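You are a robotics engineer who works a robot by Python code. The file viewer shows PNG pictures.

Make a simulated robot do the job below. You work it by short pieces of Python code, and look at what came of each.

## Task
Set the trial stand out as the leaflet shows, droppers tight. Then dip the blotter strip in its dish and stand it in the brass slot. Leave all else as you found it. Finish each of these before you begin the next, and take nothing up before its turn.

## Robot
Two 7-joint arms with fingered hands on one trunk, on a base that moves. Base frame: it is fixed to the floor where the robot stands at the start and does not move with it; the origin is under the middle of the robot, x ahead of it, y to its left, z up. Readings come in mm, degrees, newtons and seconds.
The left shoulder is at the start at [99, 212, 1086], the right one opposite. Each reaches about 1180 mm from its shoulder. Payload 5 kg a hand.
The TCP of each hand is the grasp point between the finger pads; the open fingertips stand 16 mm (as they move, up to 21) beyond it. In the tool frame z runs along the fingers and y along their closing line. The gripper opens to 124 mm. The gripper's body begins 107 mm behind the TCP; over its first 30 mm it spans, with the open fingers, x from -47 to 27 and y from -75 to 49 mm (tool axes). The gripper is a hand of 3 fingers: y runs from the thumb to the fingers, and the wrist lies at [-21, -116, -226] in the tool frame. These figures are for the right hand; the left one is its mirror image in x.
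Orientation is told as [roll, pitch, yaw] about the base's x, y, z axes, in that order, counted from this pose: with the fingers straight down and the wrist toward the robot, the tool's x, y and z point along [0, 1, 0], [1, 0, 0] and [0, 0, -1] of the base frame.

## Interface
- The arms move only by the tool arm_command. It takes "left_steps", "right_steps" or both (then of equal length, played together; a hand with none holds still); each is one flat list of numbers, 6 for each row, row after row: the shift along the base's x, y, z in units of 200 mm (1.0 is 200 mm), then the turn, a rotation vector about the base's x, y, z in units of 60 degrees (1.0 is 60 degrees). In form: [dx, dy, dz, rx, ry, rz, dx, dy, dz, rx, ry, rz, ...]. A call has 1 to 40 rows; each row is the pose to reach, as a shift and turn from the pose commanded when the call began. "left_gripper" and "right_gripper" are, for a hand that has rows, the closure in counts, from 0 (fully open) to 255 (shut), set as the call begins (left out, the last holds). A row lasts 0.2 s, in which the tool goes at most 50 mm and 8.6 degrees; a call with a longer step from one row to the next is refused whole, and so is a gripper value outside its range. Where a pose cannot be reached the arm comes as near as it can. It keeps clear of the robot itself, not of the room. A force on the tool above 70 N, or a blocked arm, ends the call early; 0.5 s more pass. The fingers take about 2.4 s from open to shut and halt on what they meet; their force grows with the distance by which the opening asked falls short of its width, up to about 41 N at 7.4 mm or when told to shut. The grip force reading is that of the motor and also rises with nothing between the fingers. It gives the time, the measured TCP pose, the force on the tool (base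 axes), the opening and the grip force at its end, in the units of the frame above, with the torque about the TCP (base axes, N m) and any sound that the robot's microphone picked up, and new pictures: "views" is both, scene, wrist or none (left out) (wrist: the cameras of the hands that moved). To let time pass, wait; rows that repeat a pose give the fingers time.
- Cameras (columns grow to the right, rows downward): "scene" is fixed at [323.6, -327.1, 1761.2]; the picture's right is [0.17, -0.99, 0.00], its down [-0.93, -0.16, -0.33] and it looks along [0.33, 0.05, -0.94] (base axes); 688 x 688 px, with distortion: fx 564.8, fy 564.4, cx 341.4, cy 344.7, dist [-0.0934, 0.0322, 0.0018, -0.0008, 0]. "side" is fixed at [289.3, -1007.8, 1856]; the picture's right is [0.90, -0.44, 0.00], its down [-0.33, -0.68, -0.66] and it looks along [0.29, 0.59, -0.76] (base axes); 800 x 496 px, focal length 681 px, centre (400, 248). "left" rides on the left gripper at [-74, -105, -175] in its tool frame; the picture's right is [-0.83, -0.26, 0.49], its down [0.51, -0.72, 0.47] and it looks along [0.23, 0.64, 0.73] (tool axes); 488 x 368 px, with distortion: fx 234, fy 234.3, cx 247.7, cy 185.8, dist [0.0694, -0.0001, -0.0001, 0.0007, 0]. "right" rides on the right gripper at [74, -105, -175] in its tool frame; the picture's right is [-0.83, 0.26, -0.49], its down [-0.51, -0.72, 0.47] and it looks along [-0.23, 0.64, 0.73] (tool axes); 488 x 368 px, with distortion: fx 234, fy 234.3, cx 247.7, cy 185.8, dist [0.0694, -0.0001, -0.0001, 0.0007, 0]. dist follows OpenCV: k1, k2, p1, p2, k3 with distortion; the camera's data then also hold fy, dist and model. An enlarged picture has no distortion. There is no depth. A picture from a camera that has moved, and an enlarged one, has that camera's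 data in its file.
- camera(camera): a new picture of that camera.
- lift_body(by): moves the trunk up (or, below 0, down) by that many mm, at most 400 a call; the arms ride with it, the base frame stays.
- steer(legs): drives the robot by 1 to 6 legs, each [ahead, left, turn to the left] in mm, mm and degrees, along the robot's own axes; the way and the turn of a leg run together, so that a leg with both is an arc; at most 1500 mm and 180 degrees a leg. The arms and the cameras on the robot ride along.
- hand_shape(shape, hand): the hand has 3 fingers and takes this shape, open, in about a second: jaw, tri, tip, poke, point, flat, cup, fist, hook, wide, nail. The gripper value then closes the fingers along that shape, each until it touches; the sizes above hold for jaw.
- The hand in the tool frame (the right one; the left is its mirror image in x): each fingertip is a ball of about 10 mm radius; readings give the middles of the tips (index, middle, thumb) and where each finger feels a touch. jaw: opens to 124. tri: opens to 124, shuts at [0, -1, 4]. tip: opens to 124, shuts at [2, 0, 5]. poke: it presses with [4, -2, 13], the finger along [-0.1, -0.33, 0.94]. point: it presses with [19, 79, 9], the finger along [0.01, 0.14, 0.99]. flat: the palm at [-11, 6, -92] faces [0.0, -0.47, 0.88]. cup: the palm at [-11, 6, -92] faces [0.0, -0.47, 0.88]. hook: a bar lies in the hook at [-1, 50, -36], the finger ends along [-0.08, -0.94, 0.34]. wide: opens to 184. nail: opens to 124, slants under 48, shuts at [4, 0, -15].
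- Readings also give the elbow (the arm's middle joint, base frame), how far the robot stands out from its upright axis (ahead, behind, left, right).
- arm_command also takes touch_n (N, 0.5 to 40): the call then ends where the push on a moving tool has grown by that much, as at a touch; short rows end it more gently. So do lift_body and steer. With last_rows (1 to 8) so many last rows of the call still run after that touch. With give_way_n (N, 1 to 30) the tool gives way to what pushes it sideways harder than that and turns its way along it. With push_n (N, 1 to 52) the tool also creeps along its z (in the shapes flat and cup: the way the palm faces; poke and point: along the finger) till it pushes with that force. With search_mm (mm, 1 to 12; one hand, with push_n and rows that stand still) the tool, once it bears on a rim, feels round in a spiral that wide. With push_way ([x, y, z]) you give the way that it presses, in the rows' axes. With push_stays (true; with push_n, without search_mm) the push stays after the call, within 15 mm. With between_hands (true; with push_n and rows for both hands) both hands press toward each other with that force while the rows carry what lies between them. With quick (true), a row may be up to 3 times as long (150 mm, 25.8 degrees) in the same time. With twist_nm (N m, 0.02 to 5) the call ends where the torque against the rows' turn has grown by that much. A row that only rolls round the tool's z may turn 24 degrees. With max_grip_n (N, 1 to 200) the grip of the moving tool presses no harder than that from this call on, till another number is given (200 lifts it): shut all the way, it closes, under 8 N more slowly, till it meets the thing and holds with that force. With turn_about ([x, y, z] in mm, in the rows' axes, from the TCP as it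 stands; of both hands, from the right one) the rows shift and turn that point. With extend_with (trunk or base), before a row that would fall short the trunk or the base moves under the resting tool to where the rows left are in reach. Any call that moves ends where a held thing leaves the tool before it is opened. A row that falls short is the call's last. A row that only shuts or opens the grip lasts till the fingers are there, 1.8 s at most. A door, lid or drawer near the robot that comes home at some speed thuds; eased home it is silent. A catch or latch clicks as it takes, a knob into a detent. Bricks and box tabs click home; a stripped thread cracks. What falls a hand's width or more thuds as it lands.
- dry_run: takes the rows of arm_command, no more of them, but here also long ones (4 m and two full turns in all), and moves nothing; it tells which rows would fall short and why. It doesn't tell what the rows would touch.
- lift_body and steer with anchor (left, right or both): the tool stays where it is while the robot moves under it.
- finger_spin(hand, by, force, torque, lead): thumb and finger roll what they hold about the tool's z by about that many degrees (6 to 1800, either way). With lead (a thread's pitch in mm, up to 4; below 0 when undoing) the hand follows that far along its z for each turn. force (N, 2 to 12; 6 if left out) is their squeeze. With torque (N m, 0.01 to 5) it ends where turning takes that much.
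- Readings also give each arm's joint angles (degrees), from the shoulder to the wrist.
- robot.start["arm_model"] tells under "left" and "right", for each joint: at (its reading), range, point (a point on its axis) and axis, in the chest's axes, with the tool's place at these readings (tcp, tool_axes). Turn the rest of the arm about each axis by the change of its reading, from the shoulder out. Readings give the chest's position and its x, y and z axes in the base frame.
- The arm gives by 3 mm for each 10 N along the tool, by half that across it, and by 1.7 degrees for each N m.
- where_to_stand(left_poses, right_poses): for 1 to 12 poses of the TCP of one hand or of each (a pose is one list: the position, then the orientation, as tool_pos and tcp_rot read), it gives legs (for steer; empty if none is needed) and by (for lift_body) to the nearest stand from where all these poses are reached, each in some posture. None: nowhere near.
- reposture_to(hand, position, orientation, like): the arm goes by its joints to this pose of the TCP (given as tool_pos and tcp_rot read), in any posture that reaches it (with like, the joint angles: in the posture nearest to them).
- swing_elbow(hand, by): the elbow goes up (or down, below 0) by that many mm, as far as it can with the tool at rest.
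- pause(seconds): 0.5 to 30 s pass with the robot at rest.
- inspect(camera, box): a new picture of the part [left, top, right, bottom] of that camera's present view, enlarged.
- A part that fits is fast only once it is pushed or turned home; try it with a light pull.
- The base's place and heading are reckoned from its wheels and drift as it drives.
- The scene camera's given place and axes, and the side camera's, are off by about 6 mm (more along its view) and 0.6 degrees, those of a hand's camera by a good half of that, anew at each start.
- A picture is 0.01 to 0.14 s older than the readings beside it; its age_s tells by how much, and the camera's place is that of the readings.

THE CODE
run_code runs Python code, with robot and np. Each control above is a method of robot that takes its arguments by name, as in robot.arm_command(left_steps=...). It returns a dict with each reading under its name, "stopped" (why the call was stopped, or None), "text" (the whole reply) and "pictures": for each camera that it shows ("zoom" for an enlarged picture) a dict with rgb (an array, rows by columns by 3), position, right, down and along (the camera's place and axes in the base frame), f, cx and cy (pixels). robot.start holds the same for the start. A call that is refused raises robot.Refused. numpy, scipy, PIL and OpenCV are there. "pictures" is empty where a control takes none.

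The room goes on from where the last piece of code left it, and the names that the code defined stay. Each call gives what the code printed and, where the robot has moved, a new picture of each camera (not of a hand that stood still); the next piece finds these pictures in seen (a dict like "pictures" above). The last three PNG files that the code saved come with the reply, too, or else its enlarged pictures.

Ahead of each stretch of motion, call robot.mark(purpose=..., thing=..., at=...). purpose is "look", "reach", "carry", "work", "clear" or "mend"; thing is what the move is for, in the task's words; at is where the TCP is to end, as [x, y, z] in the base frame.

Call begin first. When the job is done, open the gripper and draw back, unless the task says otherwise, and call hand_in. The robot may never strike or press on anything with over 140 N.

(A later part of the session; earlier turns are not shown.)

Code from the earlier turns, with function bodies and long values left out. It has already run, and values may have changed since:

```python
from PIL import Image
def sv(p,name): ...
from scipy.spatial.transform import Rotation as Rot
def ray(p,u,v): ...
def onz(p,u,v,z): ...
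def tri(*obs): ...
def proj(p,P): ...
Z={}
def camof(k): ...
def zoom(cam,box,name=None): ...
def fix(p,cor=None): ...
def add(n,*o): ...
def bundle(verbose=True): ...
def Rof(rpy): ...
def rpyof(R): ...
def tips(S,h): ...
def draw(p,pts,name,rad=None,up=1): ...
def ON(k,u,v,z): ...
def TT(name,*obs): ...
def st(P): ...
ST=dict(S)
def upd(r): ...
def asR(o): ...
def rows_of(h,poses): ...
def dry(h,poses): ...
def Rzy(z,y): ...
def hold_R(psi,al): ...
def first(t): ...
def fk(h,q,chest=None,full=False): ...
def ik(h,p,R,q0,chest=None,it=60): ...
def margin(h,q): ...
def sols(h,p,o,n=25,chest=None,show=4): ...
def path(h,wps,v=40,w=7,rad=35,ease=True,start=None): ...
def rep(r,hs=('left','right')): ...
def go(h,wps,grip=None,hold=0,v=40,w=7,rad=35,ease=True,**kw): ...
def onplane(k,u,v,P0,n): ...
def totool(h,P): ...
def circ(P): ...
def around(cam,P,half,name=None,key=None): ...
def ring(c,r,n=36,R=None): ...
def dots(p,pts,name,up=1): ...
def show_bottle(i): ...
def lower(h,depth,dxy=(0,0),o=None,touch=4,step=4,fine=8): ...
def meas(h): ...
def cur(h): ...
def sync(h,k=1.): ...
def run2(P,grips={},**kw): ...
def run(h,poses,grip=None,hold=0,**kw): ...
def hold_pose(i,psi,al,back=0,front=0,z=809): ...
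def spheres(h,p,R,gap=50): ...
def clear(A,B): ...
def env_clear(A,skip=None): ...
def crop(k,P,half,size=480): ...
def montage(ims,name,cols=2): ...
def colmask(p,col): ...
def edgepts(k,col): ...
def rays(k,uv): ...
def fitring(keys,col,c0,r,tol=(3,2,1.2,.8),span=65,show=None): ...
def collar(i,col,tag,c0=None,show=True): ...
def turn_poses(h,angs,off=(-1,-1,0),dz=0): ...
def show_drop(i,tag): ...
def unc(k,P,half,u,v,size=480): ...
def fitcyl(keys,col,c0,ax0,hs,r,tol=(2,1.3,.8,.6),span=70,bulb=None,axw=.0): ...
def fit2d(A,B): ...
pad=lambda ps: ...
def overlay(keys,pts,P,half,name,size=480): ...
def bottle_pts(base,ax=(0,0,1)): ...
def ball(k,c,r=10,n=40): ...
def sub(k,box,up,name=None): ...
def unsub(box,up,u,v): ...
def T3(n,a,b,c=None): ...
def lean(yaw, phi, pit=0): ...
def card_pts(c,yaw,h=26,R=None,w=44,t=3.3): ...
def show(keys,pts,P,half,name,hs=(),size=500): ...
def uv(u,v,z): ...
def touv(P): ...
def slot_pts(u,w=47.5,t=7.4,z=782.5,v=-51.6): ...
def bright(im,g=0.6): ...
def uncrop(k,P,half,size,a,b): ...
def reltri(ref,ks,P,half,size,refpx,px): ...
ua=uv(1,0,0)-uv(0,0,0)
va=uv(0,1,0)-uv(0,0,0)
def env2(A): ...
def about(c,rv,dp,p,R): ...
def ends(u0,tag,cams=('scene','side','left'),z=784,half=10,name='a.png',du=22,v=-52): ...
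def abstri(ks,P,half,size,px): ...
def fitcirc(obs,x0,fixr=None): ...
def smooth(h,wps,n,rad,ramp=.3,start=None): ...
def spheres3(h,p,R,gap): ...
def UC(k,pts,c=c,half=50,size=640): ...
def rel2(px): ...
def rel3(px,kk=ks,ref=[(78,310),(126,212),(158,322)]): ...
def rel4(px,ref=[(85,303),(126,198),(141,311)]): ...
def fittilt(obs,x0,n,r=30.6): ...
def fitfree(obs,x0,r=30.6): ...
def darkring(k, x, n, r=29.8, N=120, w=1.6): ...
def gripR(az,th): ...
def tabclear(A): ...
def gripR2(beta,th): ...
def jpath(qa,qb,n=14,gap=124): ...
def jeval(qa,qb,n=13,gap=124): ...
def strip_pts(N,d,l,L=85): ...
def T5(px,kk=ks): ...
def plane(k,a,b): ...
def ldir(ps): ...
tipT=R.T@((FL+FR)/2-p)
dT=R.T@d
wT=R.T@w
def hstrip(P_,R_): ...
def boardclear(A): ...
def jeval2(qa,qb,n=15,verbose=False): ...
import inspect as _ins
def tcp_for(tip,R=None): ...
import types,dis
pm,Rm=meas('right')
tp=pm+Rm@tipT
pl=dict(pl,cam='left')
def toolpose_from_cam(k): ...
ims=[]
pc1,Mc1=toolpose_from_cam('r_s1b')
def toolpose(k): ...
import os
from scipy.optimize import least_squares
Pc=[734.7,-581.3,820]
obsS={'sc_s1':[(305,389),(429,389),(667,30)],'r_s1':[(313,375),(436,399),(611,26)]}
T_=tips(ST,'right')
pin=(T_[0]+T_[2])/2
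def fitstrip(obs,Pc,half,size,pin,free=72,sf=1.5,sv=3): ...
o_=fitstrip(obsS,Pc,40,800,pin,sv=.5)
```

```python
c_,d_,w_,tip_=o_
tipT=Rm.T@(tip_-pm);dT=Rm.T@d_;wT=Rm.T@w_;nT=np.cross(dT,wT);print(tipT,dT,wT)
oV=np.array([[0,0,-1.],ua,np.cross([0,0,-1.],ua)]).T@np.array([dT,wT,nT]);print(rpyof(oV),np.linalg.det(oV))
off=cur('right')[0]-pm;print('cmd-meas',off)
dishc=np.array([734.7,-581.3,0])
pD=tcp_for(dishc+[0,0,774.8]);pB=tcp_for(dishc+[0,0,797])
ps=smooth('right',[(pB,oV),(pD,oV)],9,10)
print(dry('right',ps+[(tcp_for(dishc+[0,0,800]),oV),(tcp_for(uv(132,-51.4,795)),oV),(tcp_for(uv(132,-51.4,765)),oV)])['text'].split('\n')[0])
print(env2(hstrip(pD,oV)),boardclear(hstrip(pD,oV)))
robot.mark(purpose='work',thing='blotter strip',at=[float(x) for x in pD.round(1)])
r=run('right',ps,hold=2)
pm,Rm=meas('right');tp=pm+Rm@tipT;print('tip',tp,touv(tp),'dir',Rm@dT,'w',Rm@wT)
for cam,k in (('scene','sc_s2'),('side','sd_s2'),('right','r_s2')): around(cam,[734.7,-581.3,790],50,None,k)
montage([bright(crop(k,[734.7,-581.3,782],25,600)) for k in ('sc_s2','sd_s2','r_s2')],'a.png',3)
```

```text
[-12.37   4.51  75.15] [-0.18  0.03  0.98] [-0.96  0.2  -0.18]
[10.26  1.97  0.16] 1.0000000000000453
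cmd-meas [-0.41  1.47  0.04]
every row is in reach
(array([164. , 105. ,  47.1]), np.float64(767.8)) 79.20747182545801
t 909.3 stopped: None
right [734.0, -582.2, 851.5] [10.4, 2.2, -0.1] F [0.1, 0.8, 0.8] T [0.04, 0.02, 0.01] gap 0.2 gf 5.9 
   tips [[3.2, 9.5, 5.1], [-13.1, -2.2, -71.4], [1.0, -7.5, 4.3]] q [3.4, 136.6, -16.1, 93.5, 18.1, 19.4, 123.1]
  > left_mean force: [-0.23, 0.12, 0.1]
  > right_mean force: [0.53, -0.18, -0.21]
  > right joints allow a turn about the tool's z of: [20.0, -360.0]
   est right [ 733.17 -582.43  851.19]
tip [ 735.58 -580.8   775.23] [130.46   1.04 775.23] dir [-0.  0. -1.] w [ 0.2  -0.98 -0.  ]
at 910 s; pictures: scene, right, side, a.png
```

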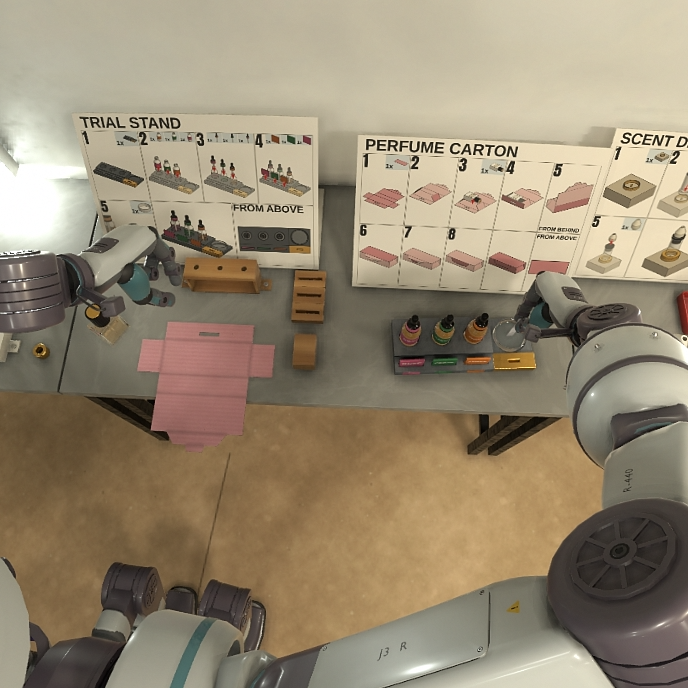

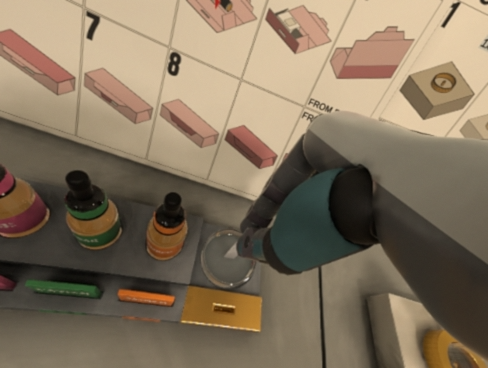

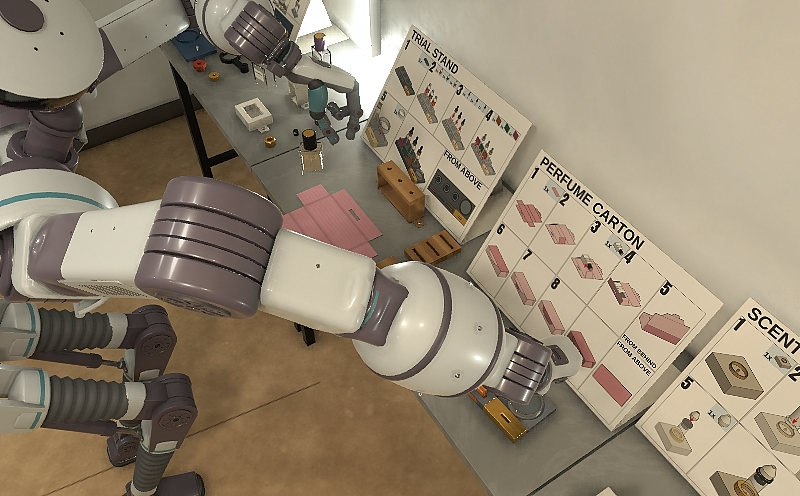

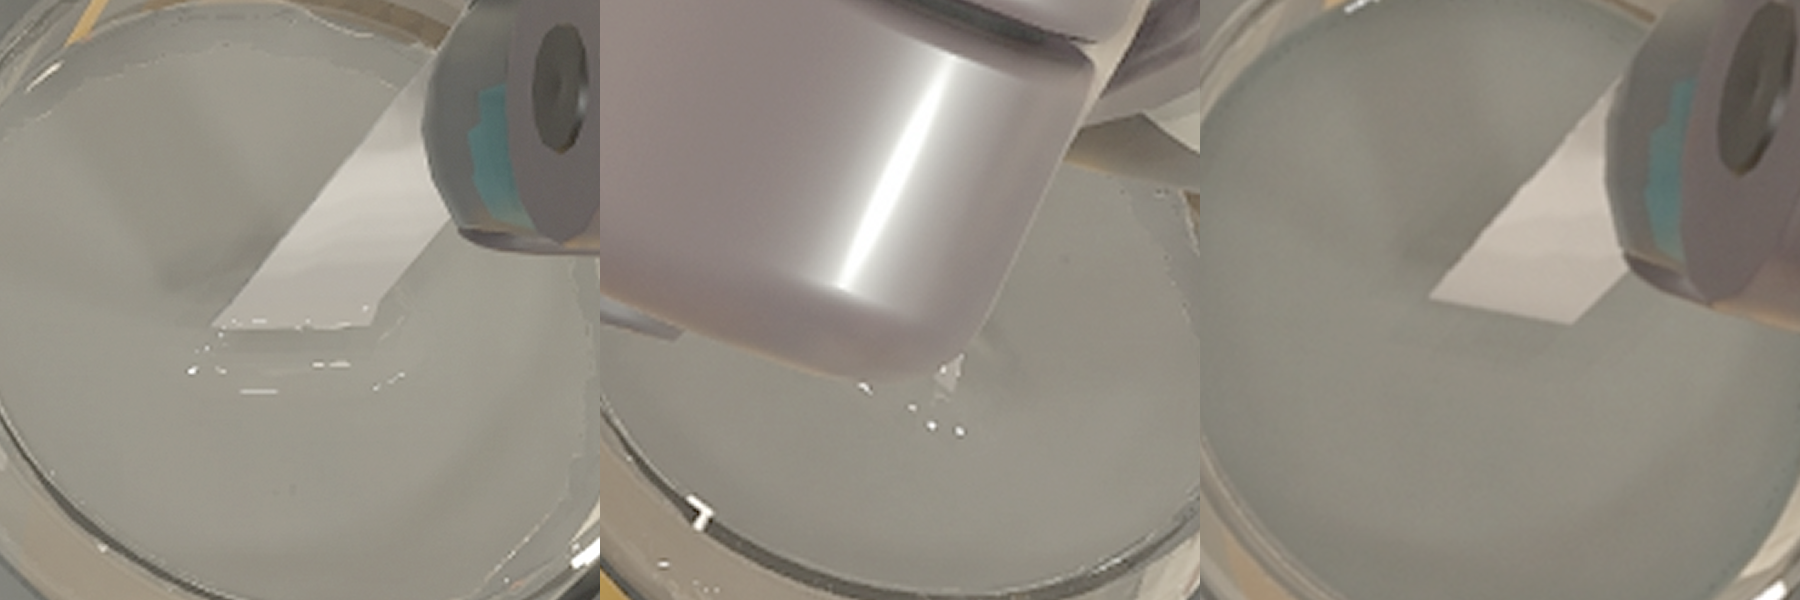

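```python
print(abstri(['sc_s2','sd_s2'],[734.7,-581.3,782],25,600,[(370,325),(350,393)]))
for cam,k in (('scene','sc_s3'),('side','sd_s3'),('right','r_s3')): around(cam,[734.7,-581.3,780],30,None,k)
def stretch(im):
    a=np.asarray(im).astype(float);lo,hi=np.percentile(a,1),np.percentile(a,99.5);return Image.fromarray(np.clip((a-lo)/(hi-lo)*255,0,255).astype(np.uint8))
montage([stretch(crop(k,[734.7,-581.3,780],14,600)) for k in ('sc_s3','sd_s3','r_s3')],'a.png',3)
pts_=[tp-(Rm@dT)*t_+(Rm@wT)*s_ for t_ in (0,5,10,20,40) for s_ in (-6,6)]
show(['sc_s3','sd_s3','r_s3'],pts_,[734.7,-581.3,780],14,'b.png',size=600)
```

```text
(array([137.64,  -0.41, 777.35]), array([0.13, 0.13]))
at 915 s; pictures: a.png, b.png
```

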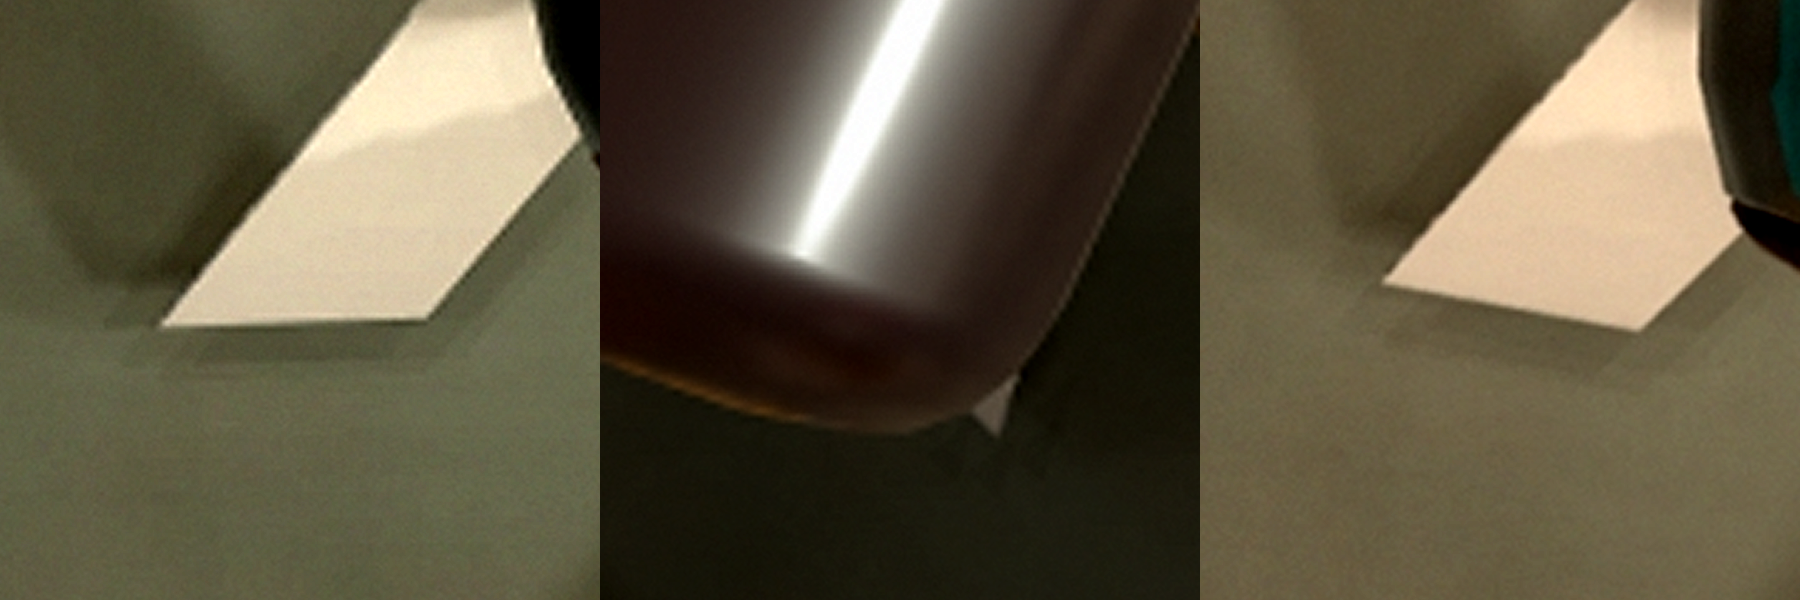

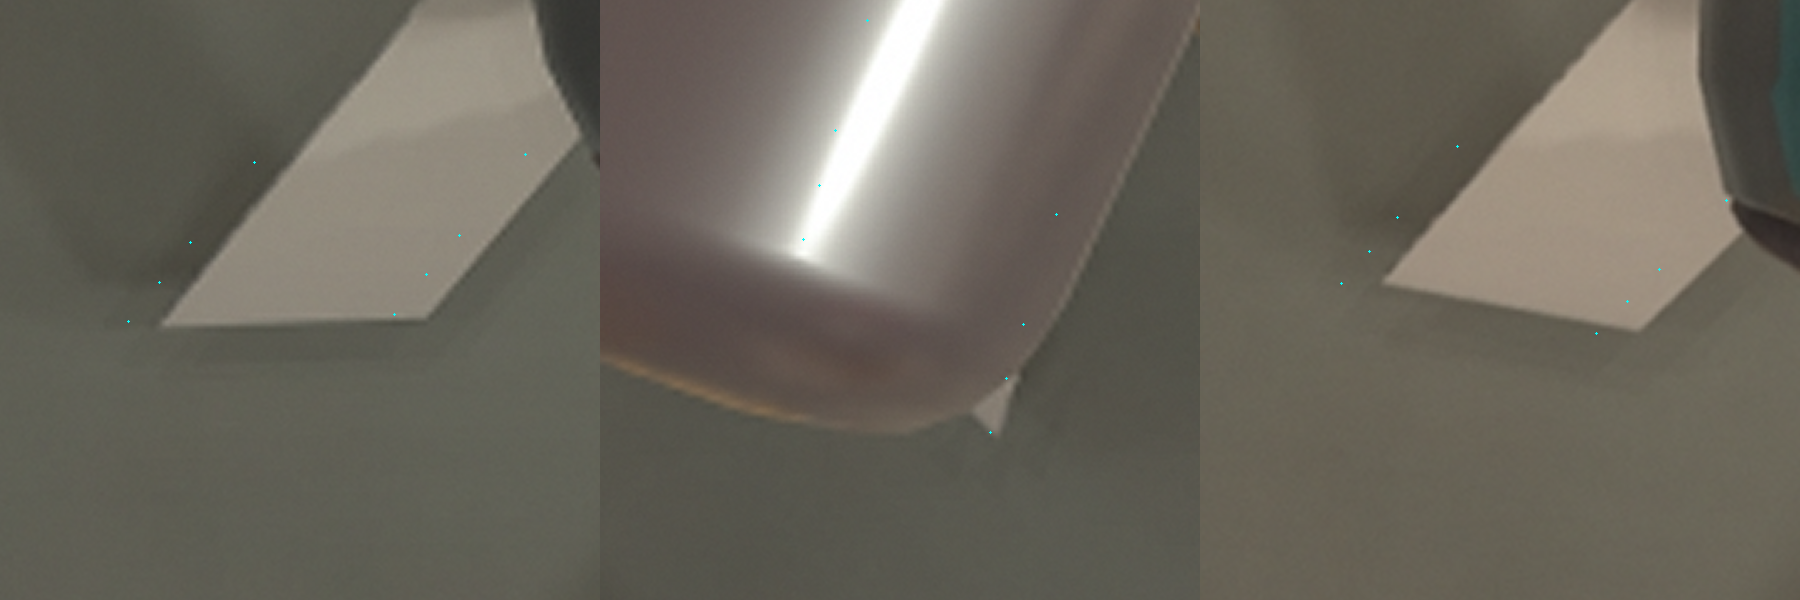

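```python
p_,R_=cur('right')
robot.mark(purpose='work',thing='blotter strip',at=[float(x) for x in (p_+[0,0,-3.4]).round(1)])
r=run('right',[(p_+[0,0,-1.7],R_),(p_+[0,0,-3.4],R_)],hold=2)
pm,Rm=meas('right');tp=pm+Rm@tipT;print('tip',tp,touv(tp))
for cam,k in (('scene','sc_s4'),('side','sd_s4'),('right','r_s4')): around(cam,[734.7,-581.3,780],30,None,k)
montage([stretch(crop(k,[734.7,-581.3,780],14,600)) for k in ('sc_s4','sd_s4','r_s4')],'a.png',3)
```

```text
t 916.2 stopped: None
right [731.7, -581.8, 846.2] [10.4, 2.2, -0.1] F [0.6, 0.5, 0.9] T [0.0, 0.0, 0.03] gap 0.2 gf 6.2 
   tips [[3.2, 9.5, 5.1], [-13.1, -2.2, -71.4], [1.0, -7.5, 4.3]] q [3.0, 136.3, -15.9, 93.5, 18.1, 19.1, 122.9]
  > left_mean force: [-0.19, 0.06, 0.08]
  > right_mean force: [-0.44, 0.09, 0.64]
  > right joints allow a turn about the tool's z of: [20.0, -360.0]
   est right [ 732.73 -582.24  847.32]
tip [ 733.28 -580.4   769.93] [129.6   -1.13 769.93]
at 917 s; pictures: scene, right, side, a.png
```

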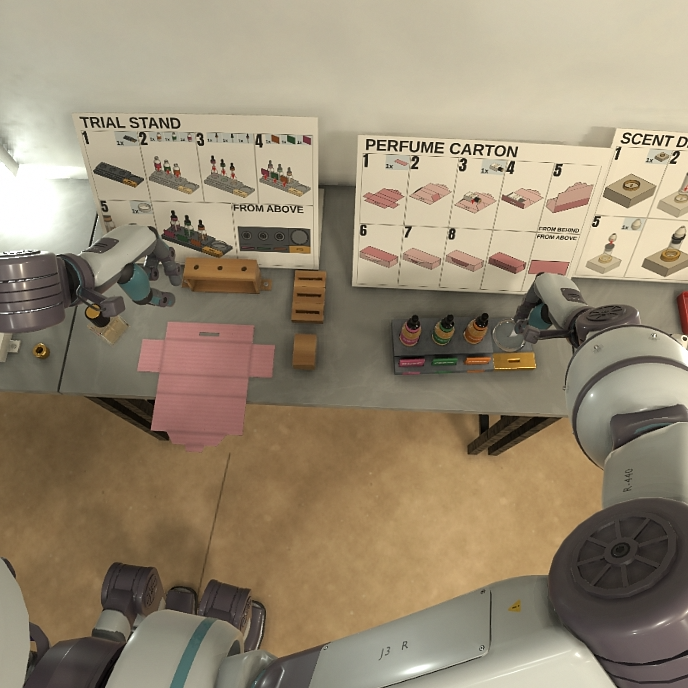

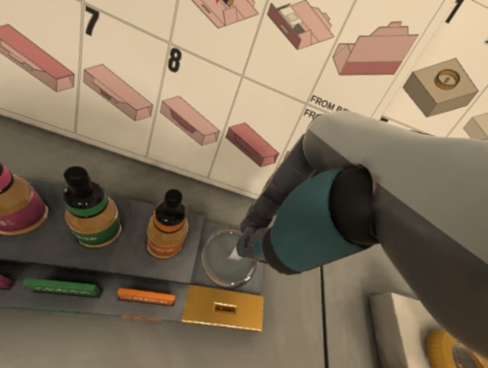

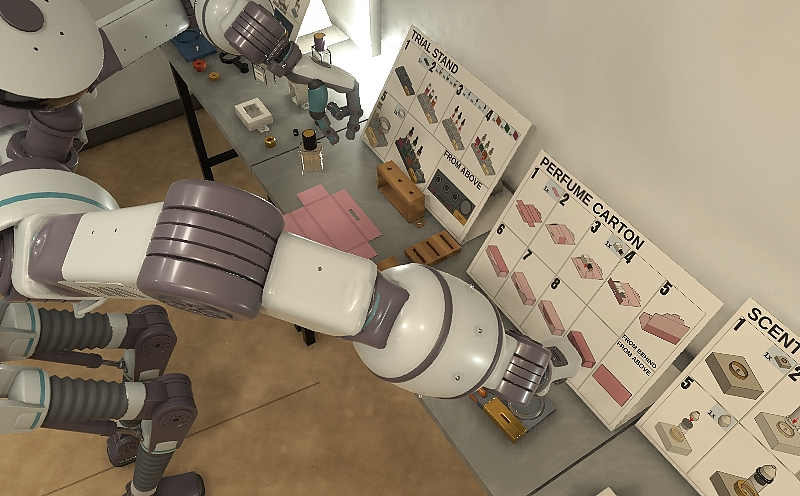

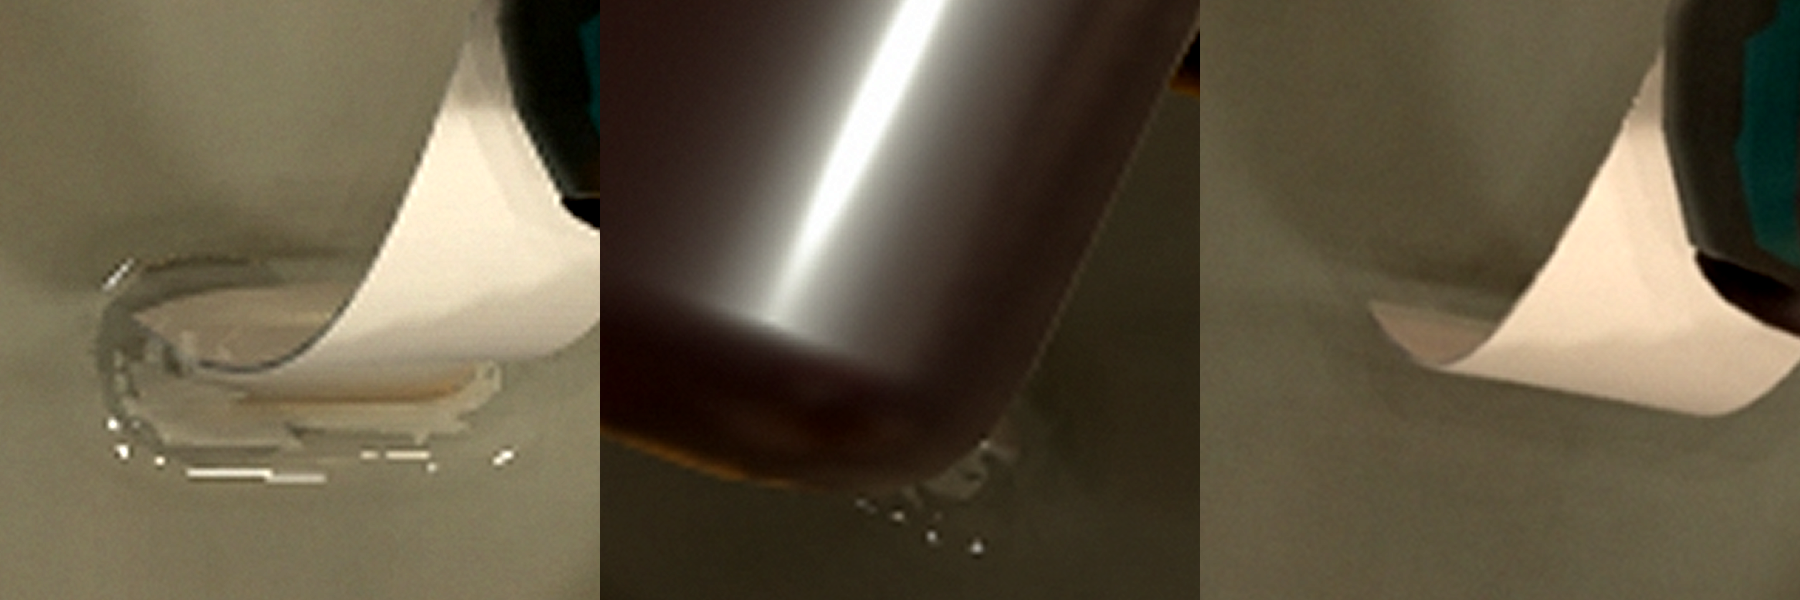

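```python
p_,R_=cur('right')
pE=tcp_for(uv(131,-50.6,787))
wps=[(p_+[0,0,36],oV),(pE+[0,0,20],oV),(pE,oV)]
ps=smooth('right',wps,14,[14,14,14],ramp=.25)
print([touv(a+b@tipT).round(0).tolist() for a,b in ps])
print(env2(hstrip(pE+[0,0,-22],oV)))
robot.mark(purpose='carry',thing='blotter strip',at=[float(x) for x in pE.round(1)])
r=run('right',ps)
pm,Rm=meas('right');tp=pm+Rm@tipT;print('tip',tp,touv(tp))
Cs=uv(132,-51.4,790)
for cam,k in (('scene','sc_s5'),('side','sd_s5'),('right','r_s5')): around(cam,Cs+[0,0,10],45,None,k)
montage([bright(crop(k,Cs,20,600),.8) for k in ('sc_s5','sd_s5','r_s5')],'a.png',3)
```

```text
[[130.0, -0.0, 772.0], [130.0, -0.0, 775.0], [130.0, -0.0, 783.0], [130.0, -0.0, 792.0], [130.0, -2.0, 801.0], [131.0, -9.0, 806.0], [131.0, -18.0, 807.0], [131.0, -27.0, 807.0], [131.0, -36.0, 807.0], [131.0, -45.0, 806.0], [131.0, -50.0, 799.0], [131.0, -51.0, 791.0], [131.0, -51.0, 787.0], [131.0, -51.0, 787.0]]
(array([172. , 114.3,  59.8]), np.float64(758.0))
t 920.6 stopped: None
right [683.0, -592.8, 863.5] [10.2, 2.1, 0.4] F [-1.2, -0.1, -0.5] T [-0.04, 0.02, 0.02] gap 0.2 gf 6.2 
   tips [[3.2, 9.5, 5.1], [-13.1, -2.2, -71.4], [1.0, -7.5, 4.3]] q [11.2, 135.2, -22.5, 98.9, 17.1, 19.2, 120.3]
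  > right joints allow a turn about the tool's z of: [20.0, -360.0]
   est right [ 683.18 -593.01  863.33]
tip [ 684.71 -591.65  787.23] [130.69 -50.98 787.23]
at 921 s; pictures: scene, right, side, a.png
```

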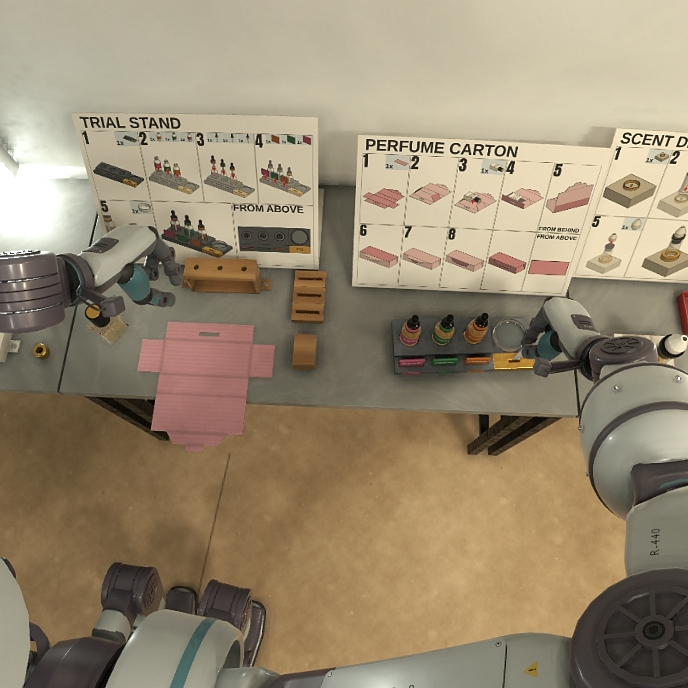

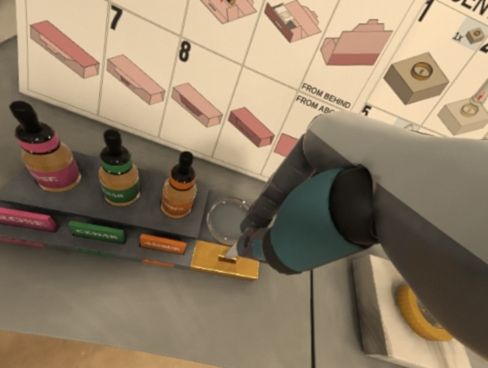

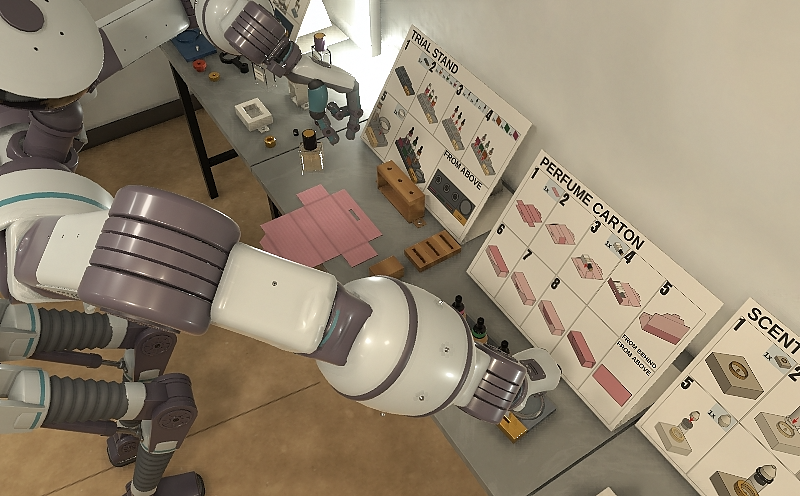

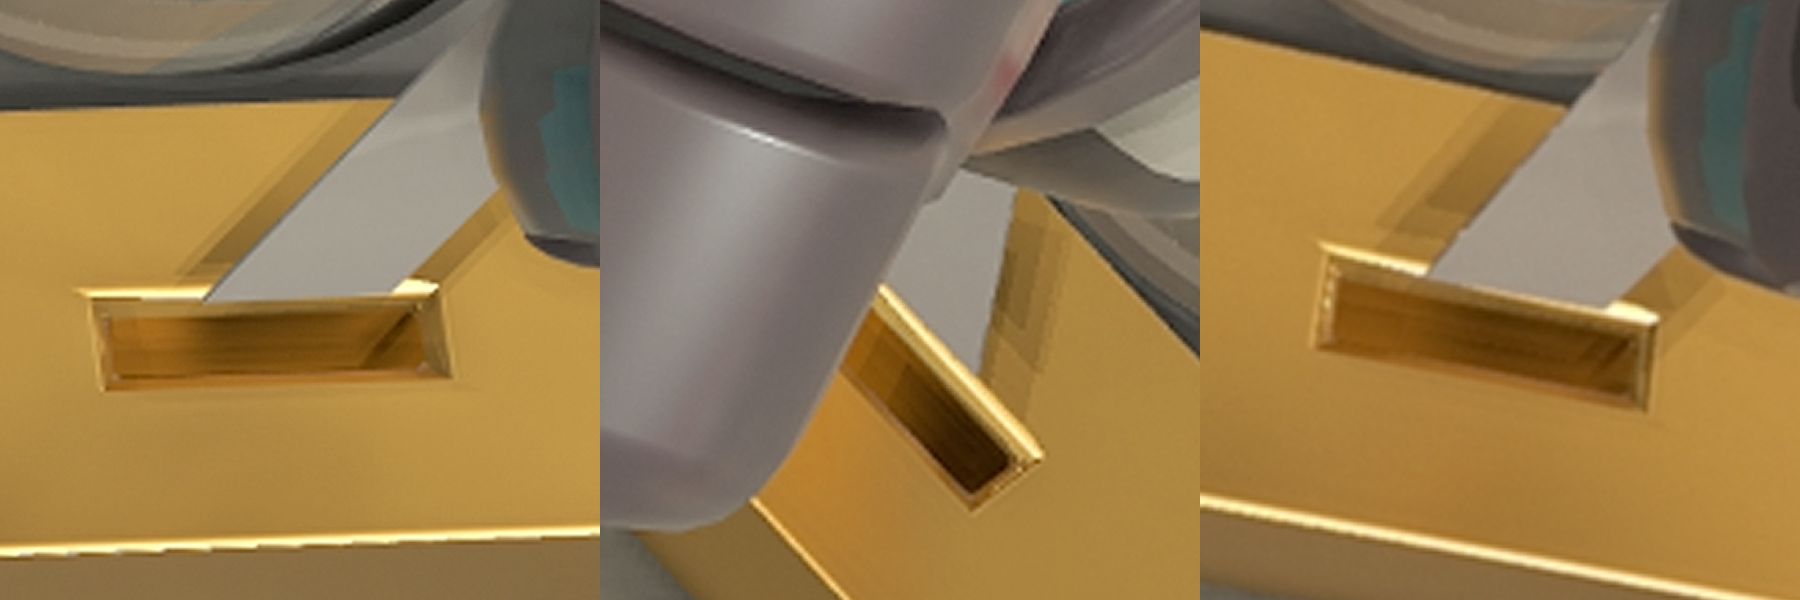

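```python
ks=['sc_s5','sd_s5']
for nm,px in (('tipR',[(389,294),(379,374)]),('slot BR',[(438,283),(445,457)]),('slot FR',[(453,378),(373,512)])):
    print(nm,abstri(ks,Cs,20,600,px))
for nm,a in (('BL',(88,292)),('FL',(103,391)),('BR',(438,283)),('FR',(453,378))): print(nm,touv(ON('sc_s5',*uncrop('sc_s5',Cs,20,600,*a),782.7)).round(1))
zt=abstri(ks,Cs,20,600,[(389,294),(379,374)])[0][2]
for nm,a in (('tipL',(203,301)),('tipR',(389,294))): print(nm,touv(ON('sc_s5',*uncrop('sc_s5',Cs,20,600,*a),zt)).round(1))
pts_=[tp-(Rm@dT)*t_+(Rm@wT)*s_ for t_ in (0,10,20,40,60,85) for s_ in (-6,6)]
show(['sc_s5','sd_s5','r_s5'],pts_,Cs+[0,0,25],30,'b.png',size=600)
```

```text
tipR (array([138.28, -50.48, 788.46]), array([0.21, 0.21]))
slot BR (array([143.41, -48.32, 782.77]), array([0.03, 0.03]))
slot FR (array([143.43, -54.71, 782.9 ]), array([0.01, 0.01]))
BL [120.9 -48.1 782.7]
FL [121.  -54.7 782.7]
BR [143.4 -48.3 782.7]
FR [143.5 -54.7 782.7]
tipL [126.3 -50.7 788.5]
tipR [138.2 -50.7 788.5]
at 921 s; pictures: b.png
```

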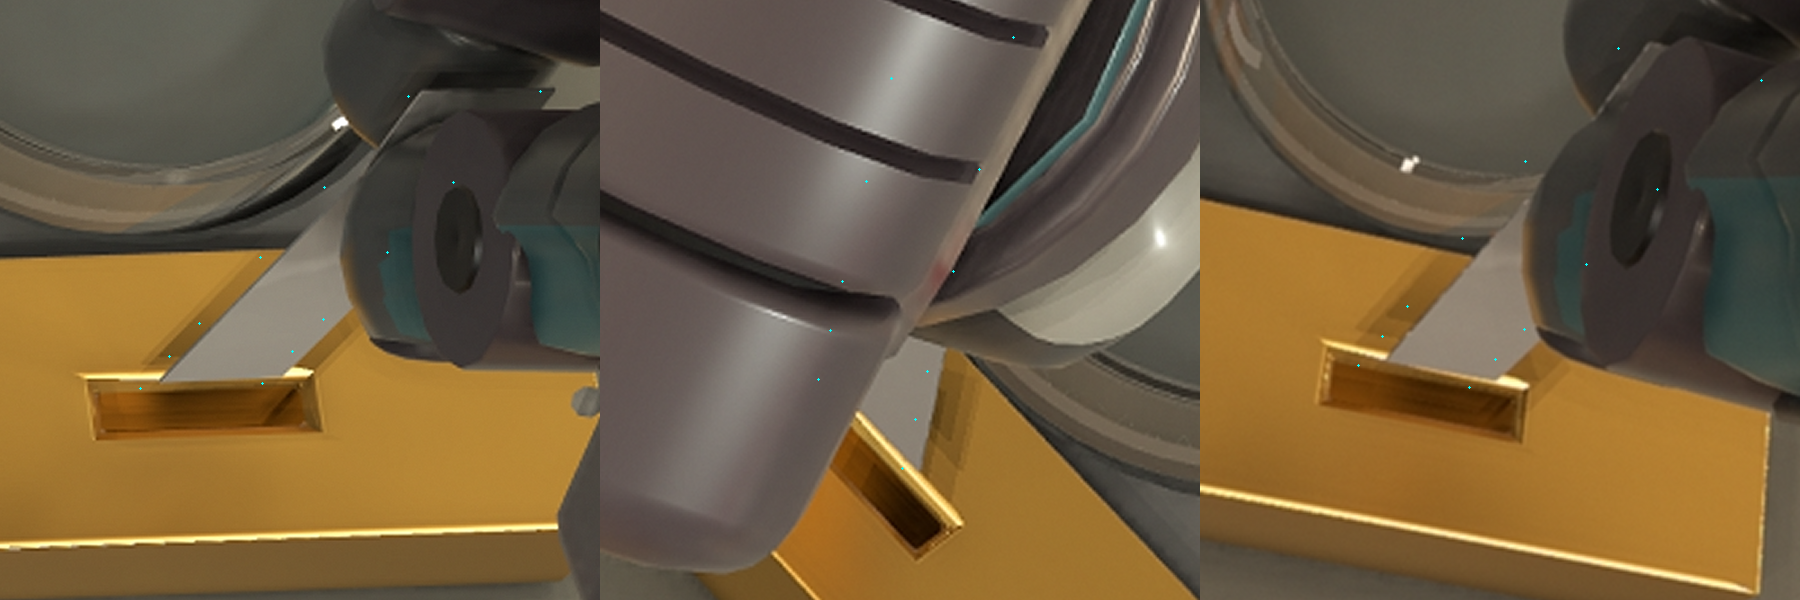

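```python
p_,R_=cur('right')
pS=p_+[0,0,-19.5]-0.3*va
robot.mark(purpose='carry',thing='blotter strip',at=[float(x) for x in pS.round(1)])
ps=[(p_-0.3*va+[0,0,-d],R_) for d in (1.5,4,7,10.5,14,17,19,19.5)]
r=run('right',ps)
pm,Rm=meas('right');tp=pm+Rm@tipT;print('tip',tp,touv(tp))
for cam,k in (('scene','sc_s6'),('side','sd_s6'),('right','r_s6')): around(cam,Cs+[0,0,10],45,None,k)
montage([bright(crop(k,Cs,20,600),.8) for k in ('sc_s6','sd_s6','r_s6')],'a.png',3)
```

```text
t 923.7 stopped: None
right [683.6, -592.0, 844.1] [10.2, 2.1, 0.4] F [-0.6, -0.2, -0.4] T [0.01, 0.0, 0.03] gap 0.2 gf 6.1 
   tips [[3.0, 9.0, 5.7], [-13.1, -2.2, -71.4], [1.0, -7.5, 4.3]] q [9.7, 133.6, -21.4, 98.9, 17.0, 17.6, 119.3]
  > right joints allow a turn about the tool's z of: [20.0, -360.0]
   est right [ 683.1  -592.75  843.91]
tip [ 685.31 -590.85  767.83] [130.03 -50.23 767.83]
at 925 s; pictures: scene, right, side, a.png
```

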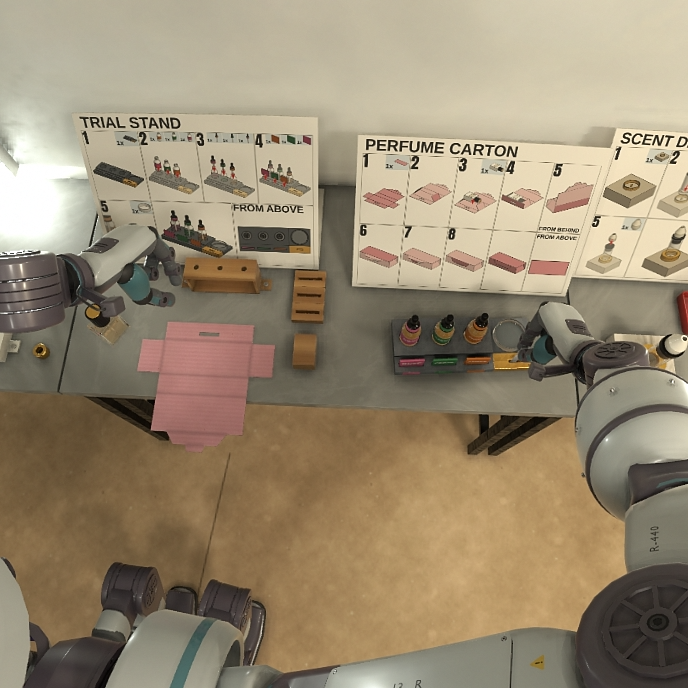

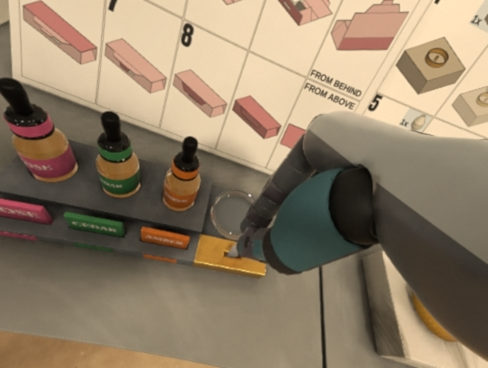

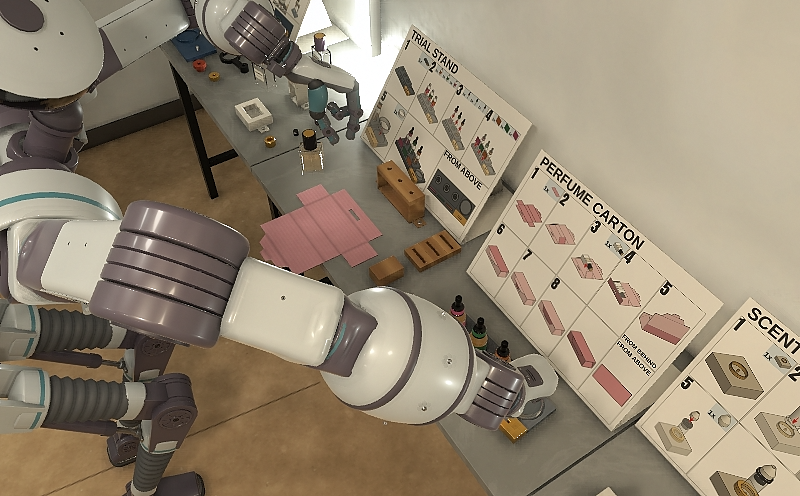

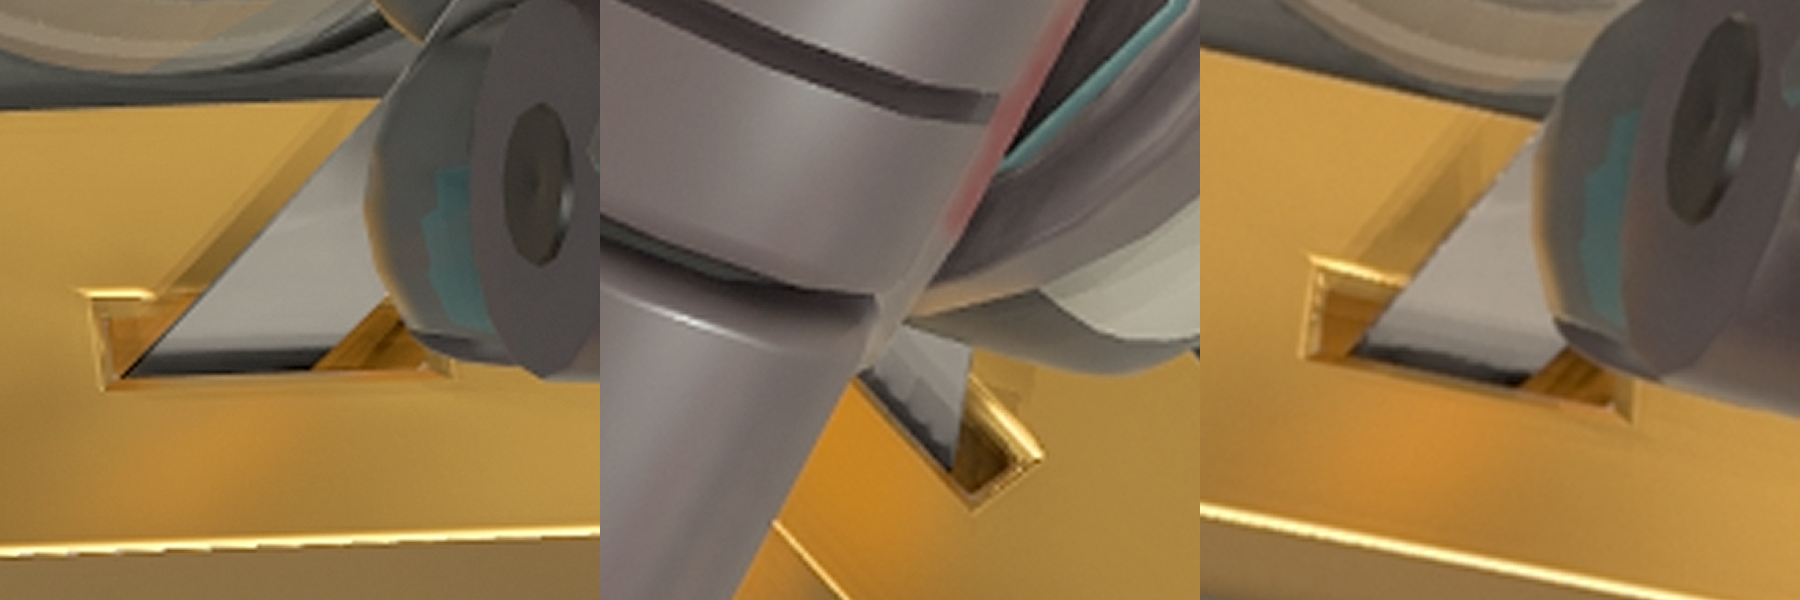

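```python
p_,R_=cur('right')
robot.mark(purpose='carry',thing='blotter strip',at=[float(x) for x in (p_+[0,0,-3]).round(1)])
r=run('right',[(p_+[0,0,-1.5],R_),(p_+[0,0,-3],R_)])
pm,Rm=meas('right');tp=pm+Rm@tipT;print('tip',tp,touv(tp))
for cam,k in (('scene','sc_s7'),('side','sd_s7'),('right','r_s7')): around(cam,Cs+[0,0,15],45,None,k)
montage([bright(crop(k,Cs+[0,0,15],24,600),.8) for k in ('sc_s7','sd_s7','r_s7')],'a.png',3)
import re
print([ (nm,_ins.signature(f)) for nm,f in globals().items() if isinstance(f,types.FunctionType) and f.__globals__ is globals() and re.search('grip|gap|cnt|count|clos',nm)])
```

```text
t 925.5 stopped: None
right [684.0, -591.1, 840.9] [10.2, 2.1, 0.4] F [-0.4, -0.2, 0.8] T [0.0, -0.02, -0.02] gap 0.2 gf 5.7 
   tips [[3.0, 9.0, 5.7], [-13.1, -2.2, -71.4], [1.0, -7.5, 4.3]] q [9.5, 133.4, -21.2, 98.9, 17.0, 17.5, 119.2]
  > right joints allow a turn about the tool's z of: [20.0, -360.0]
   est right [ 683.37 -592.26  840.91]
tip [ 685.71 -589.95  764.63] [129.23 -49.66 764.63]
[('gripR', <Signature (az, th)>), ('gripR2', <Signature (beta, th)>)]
at 926 s; pictures: scene, side, a.png
```

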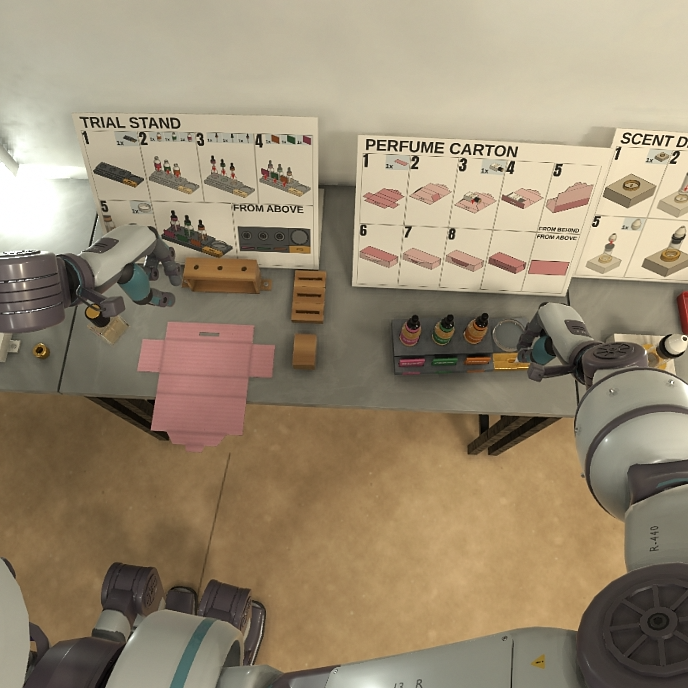

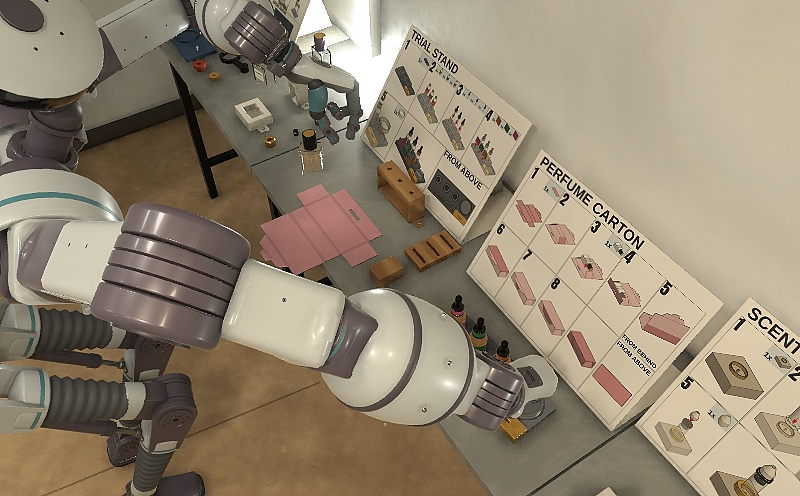

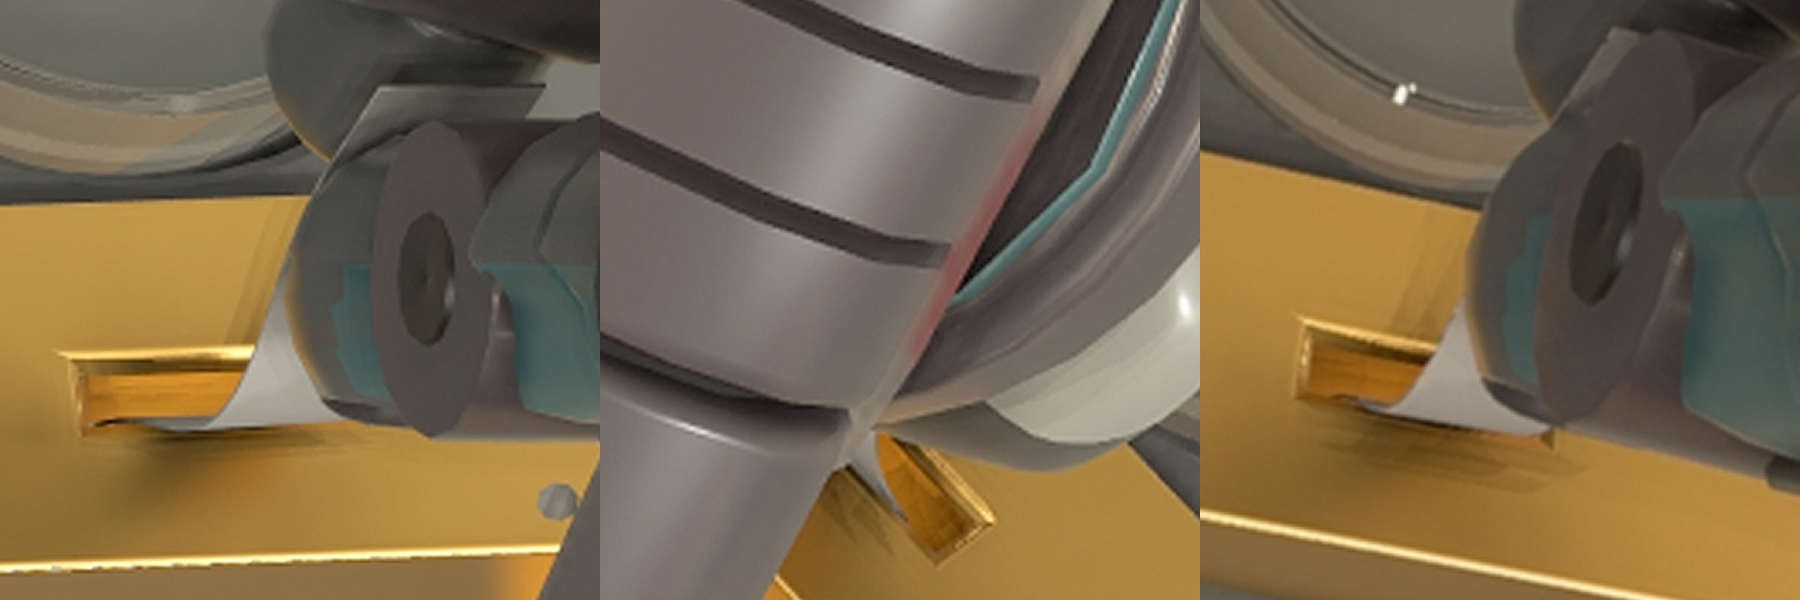

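```python
p_,R_=cur('right')
robot.mark(purpose='clear',thing='blotter strip',at=[float(x) for x in (p_+[0,0,2.2]).round(1)])
r=run('right',[(p_+[0,0,1.1]-.4*va,R_),(p_+[0,0,2.2]-.8*va,R_)])
pm,Rm=meas('right');tp=pm+Rm@tipT;print('tip',tp,touv(tp))
for cam,k in (('scene','sc_s8'),('side','sd_s8'),('right','r_s8')): around(cam,Cs+[0,0,15],45,None,k)
montage([bright(crop(k,Cs+[0,0,15],24,600),.8) for k in ('sc_s8','sd_s8','r_s8')],'a.png',3)
```

```text
t 927.3 stopped: None
right [682.0, -593.6, 843.0] [10.2, 2.1, 0.4] F [0.0, 0.8, 0.5] T [0.03, -0.01, 0.0] gap 0.2 gf 5.9 
   tips [[3.0, 9.0, 5.7], [-13.1, -2.2, -71.4], [1.0, -7.5, 4.3]] q [9.8, 133.5, -21.5, 98.9, 17.0, 17.7, 119.1]
  > right joints allow a turn about the tool's z of: [20.0, -360.0]
   est right [ 682.41 -592.77  843.08]
tip [ 683.71 -592.45  766.73] [131.27 -52.13 766.73]
at 928 s; pictures: scene, side, a.png
```

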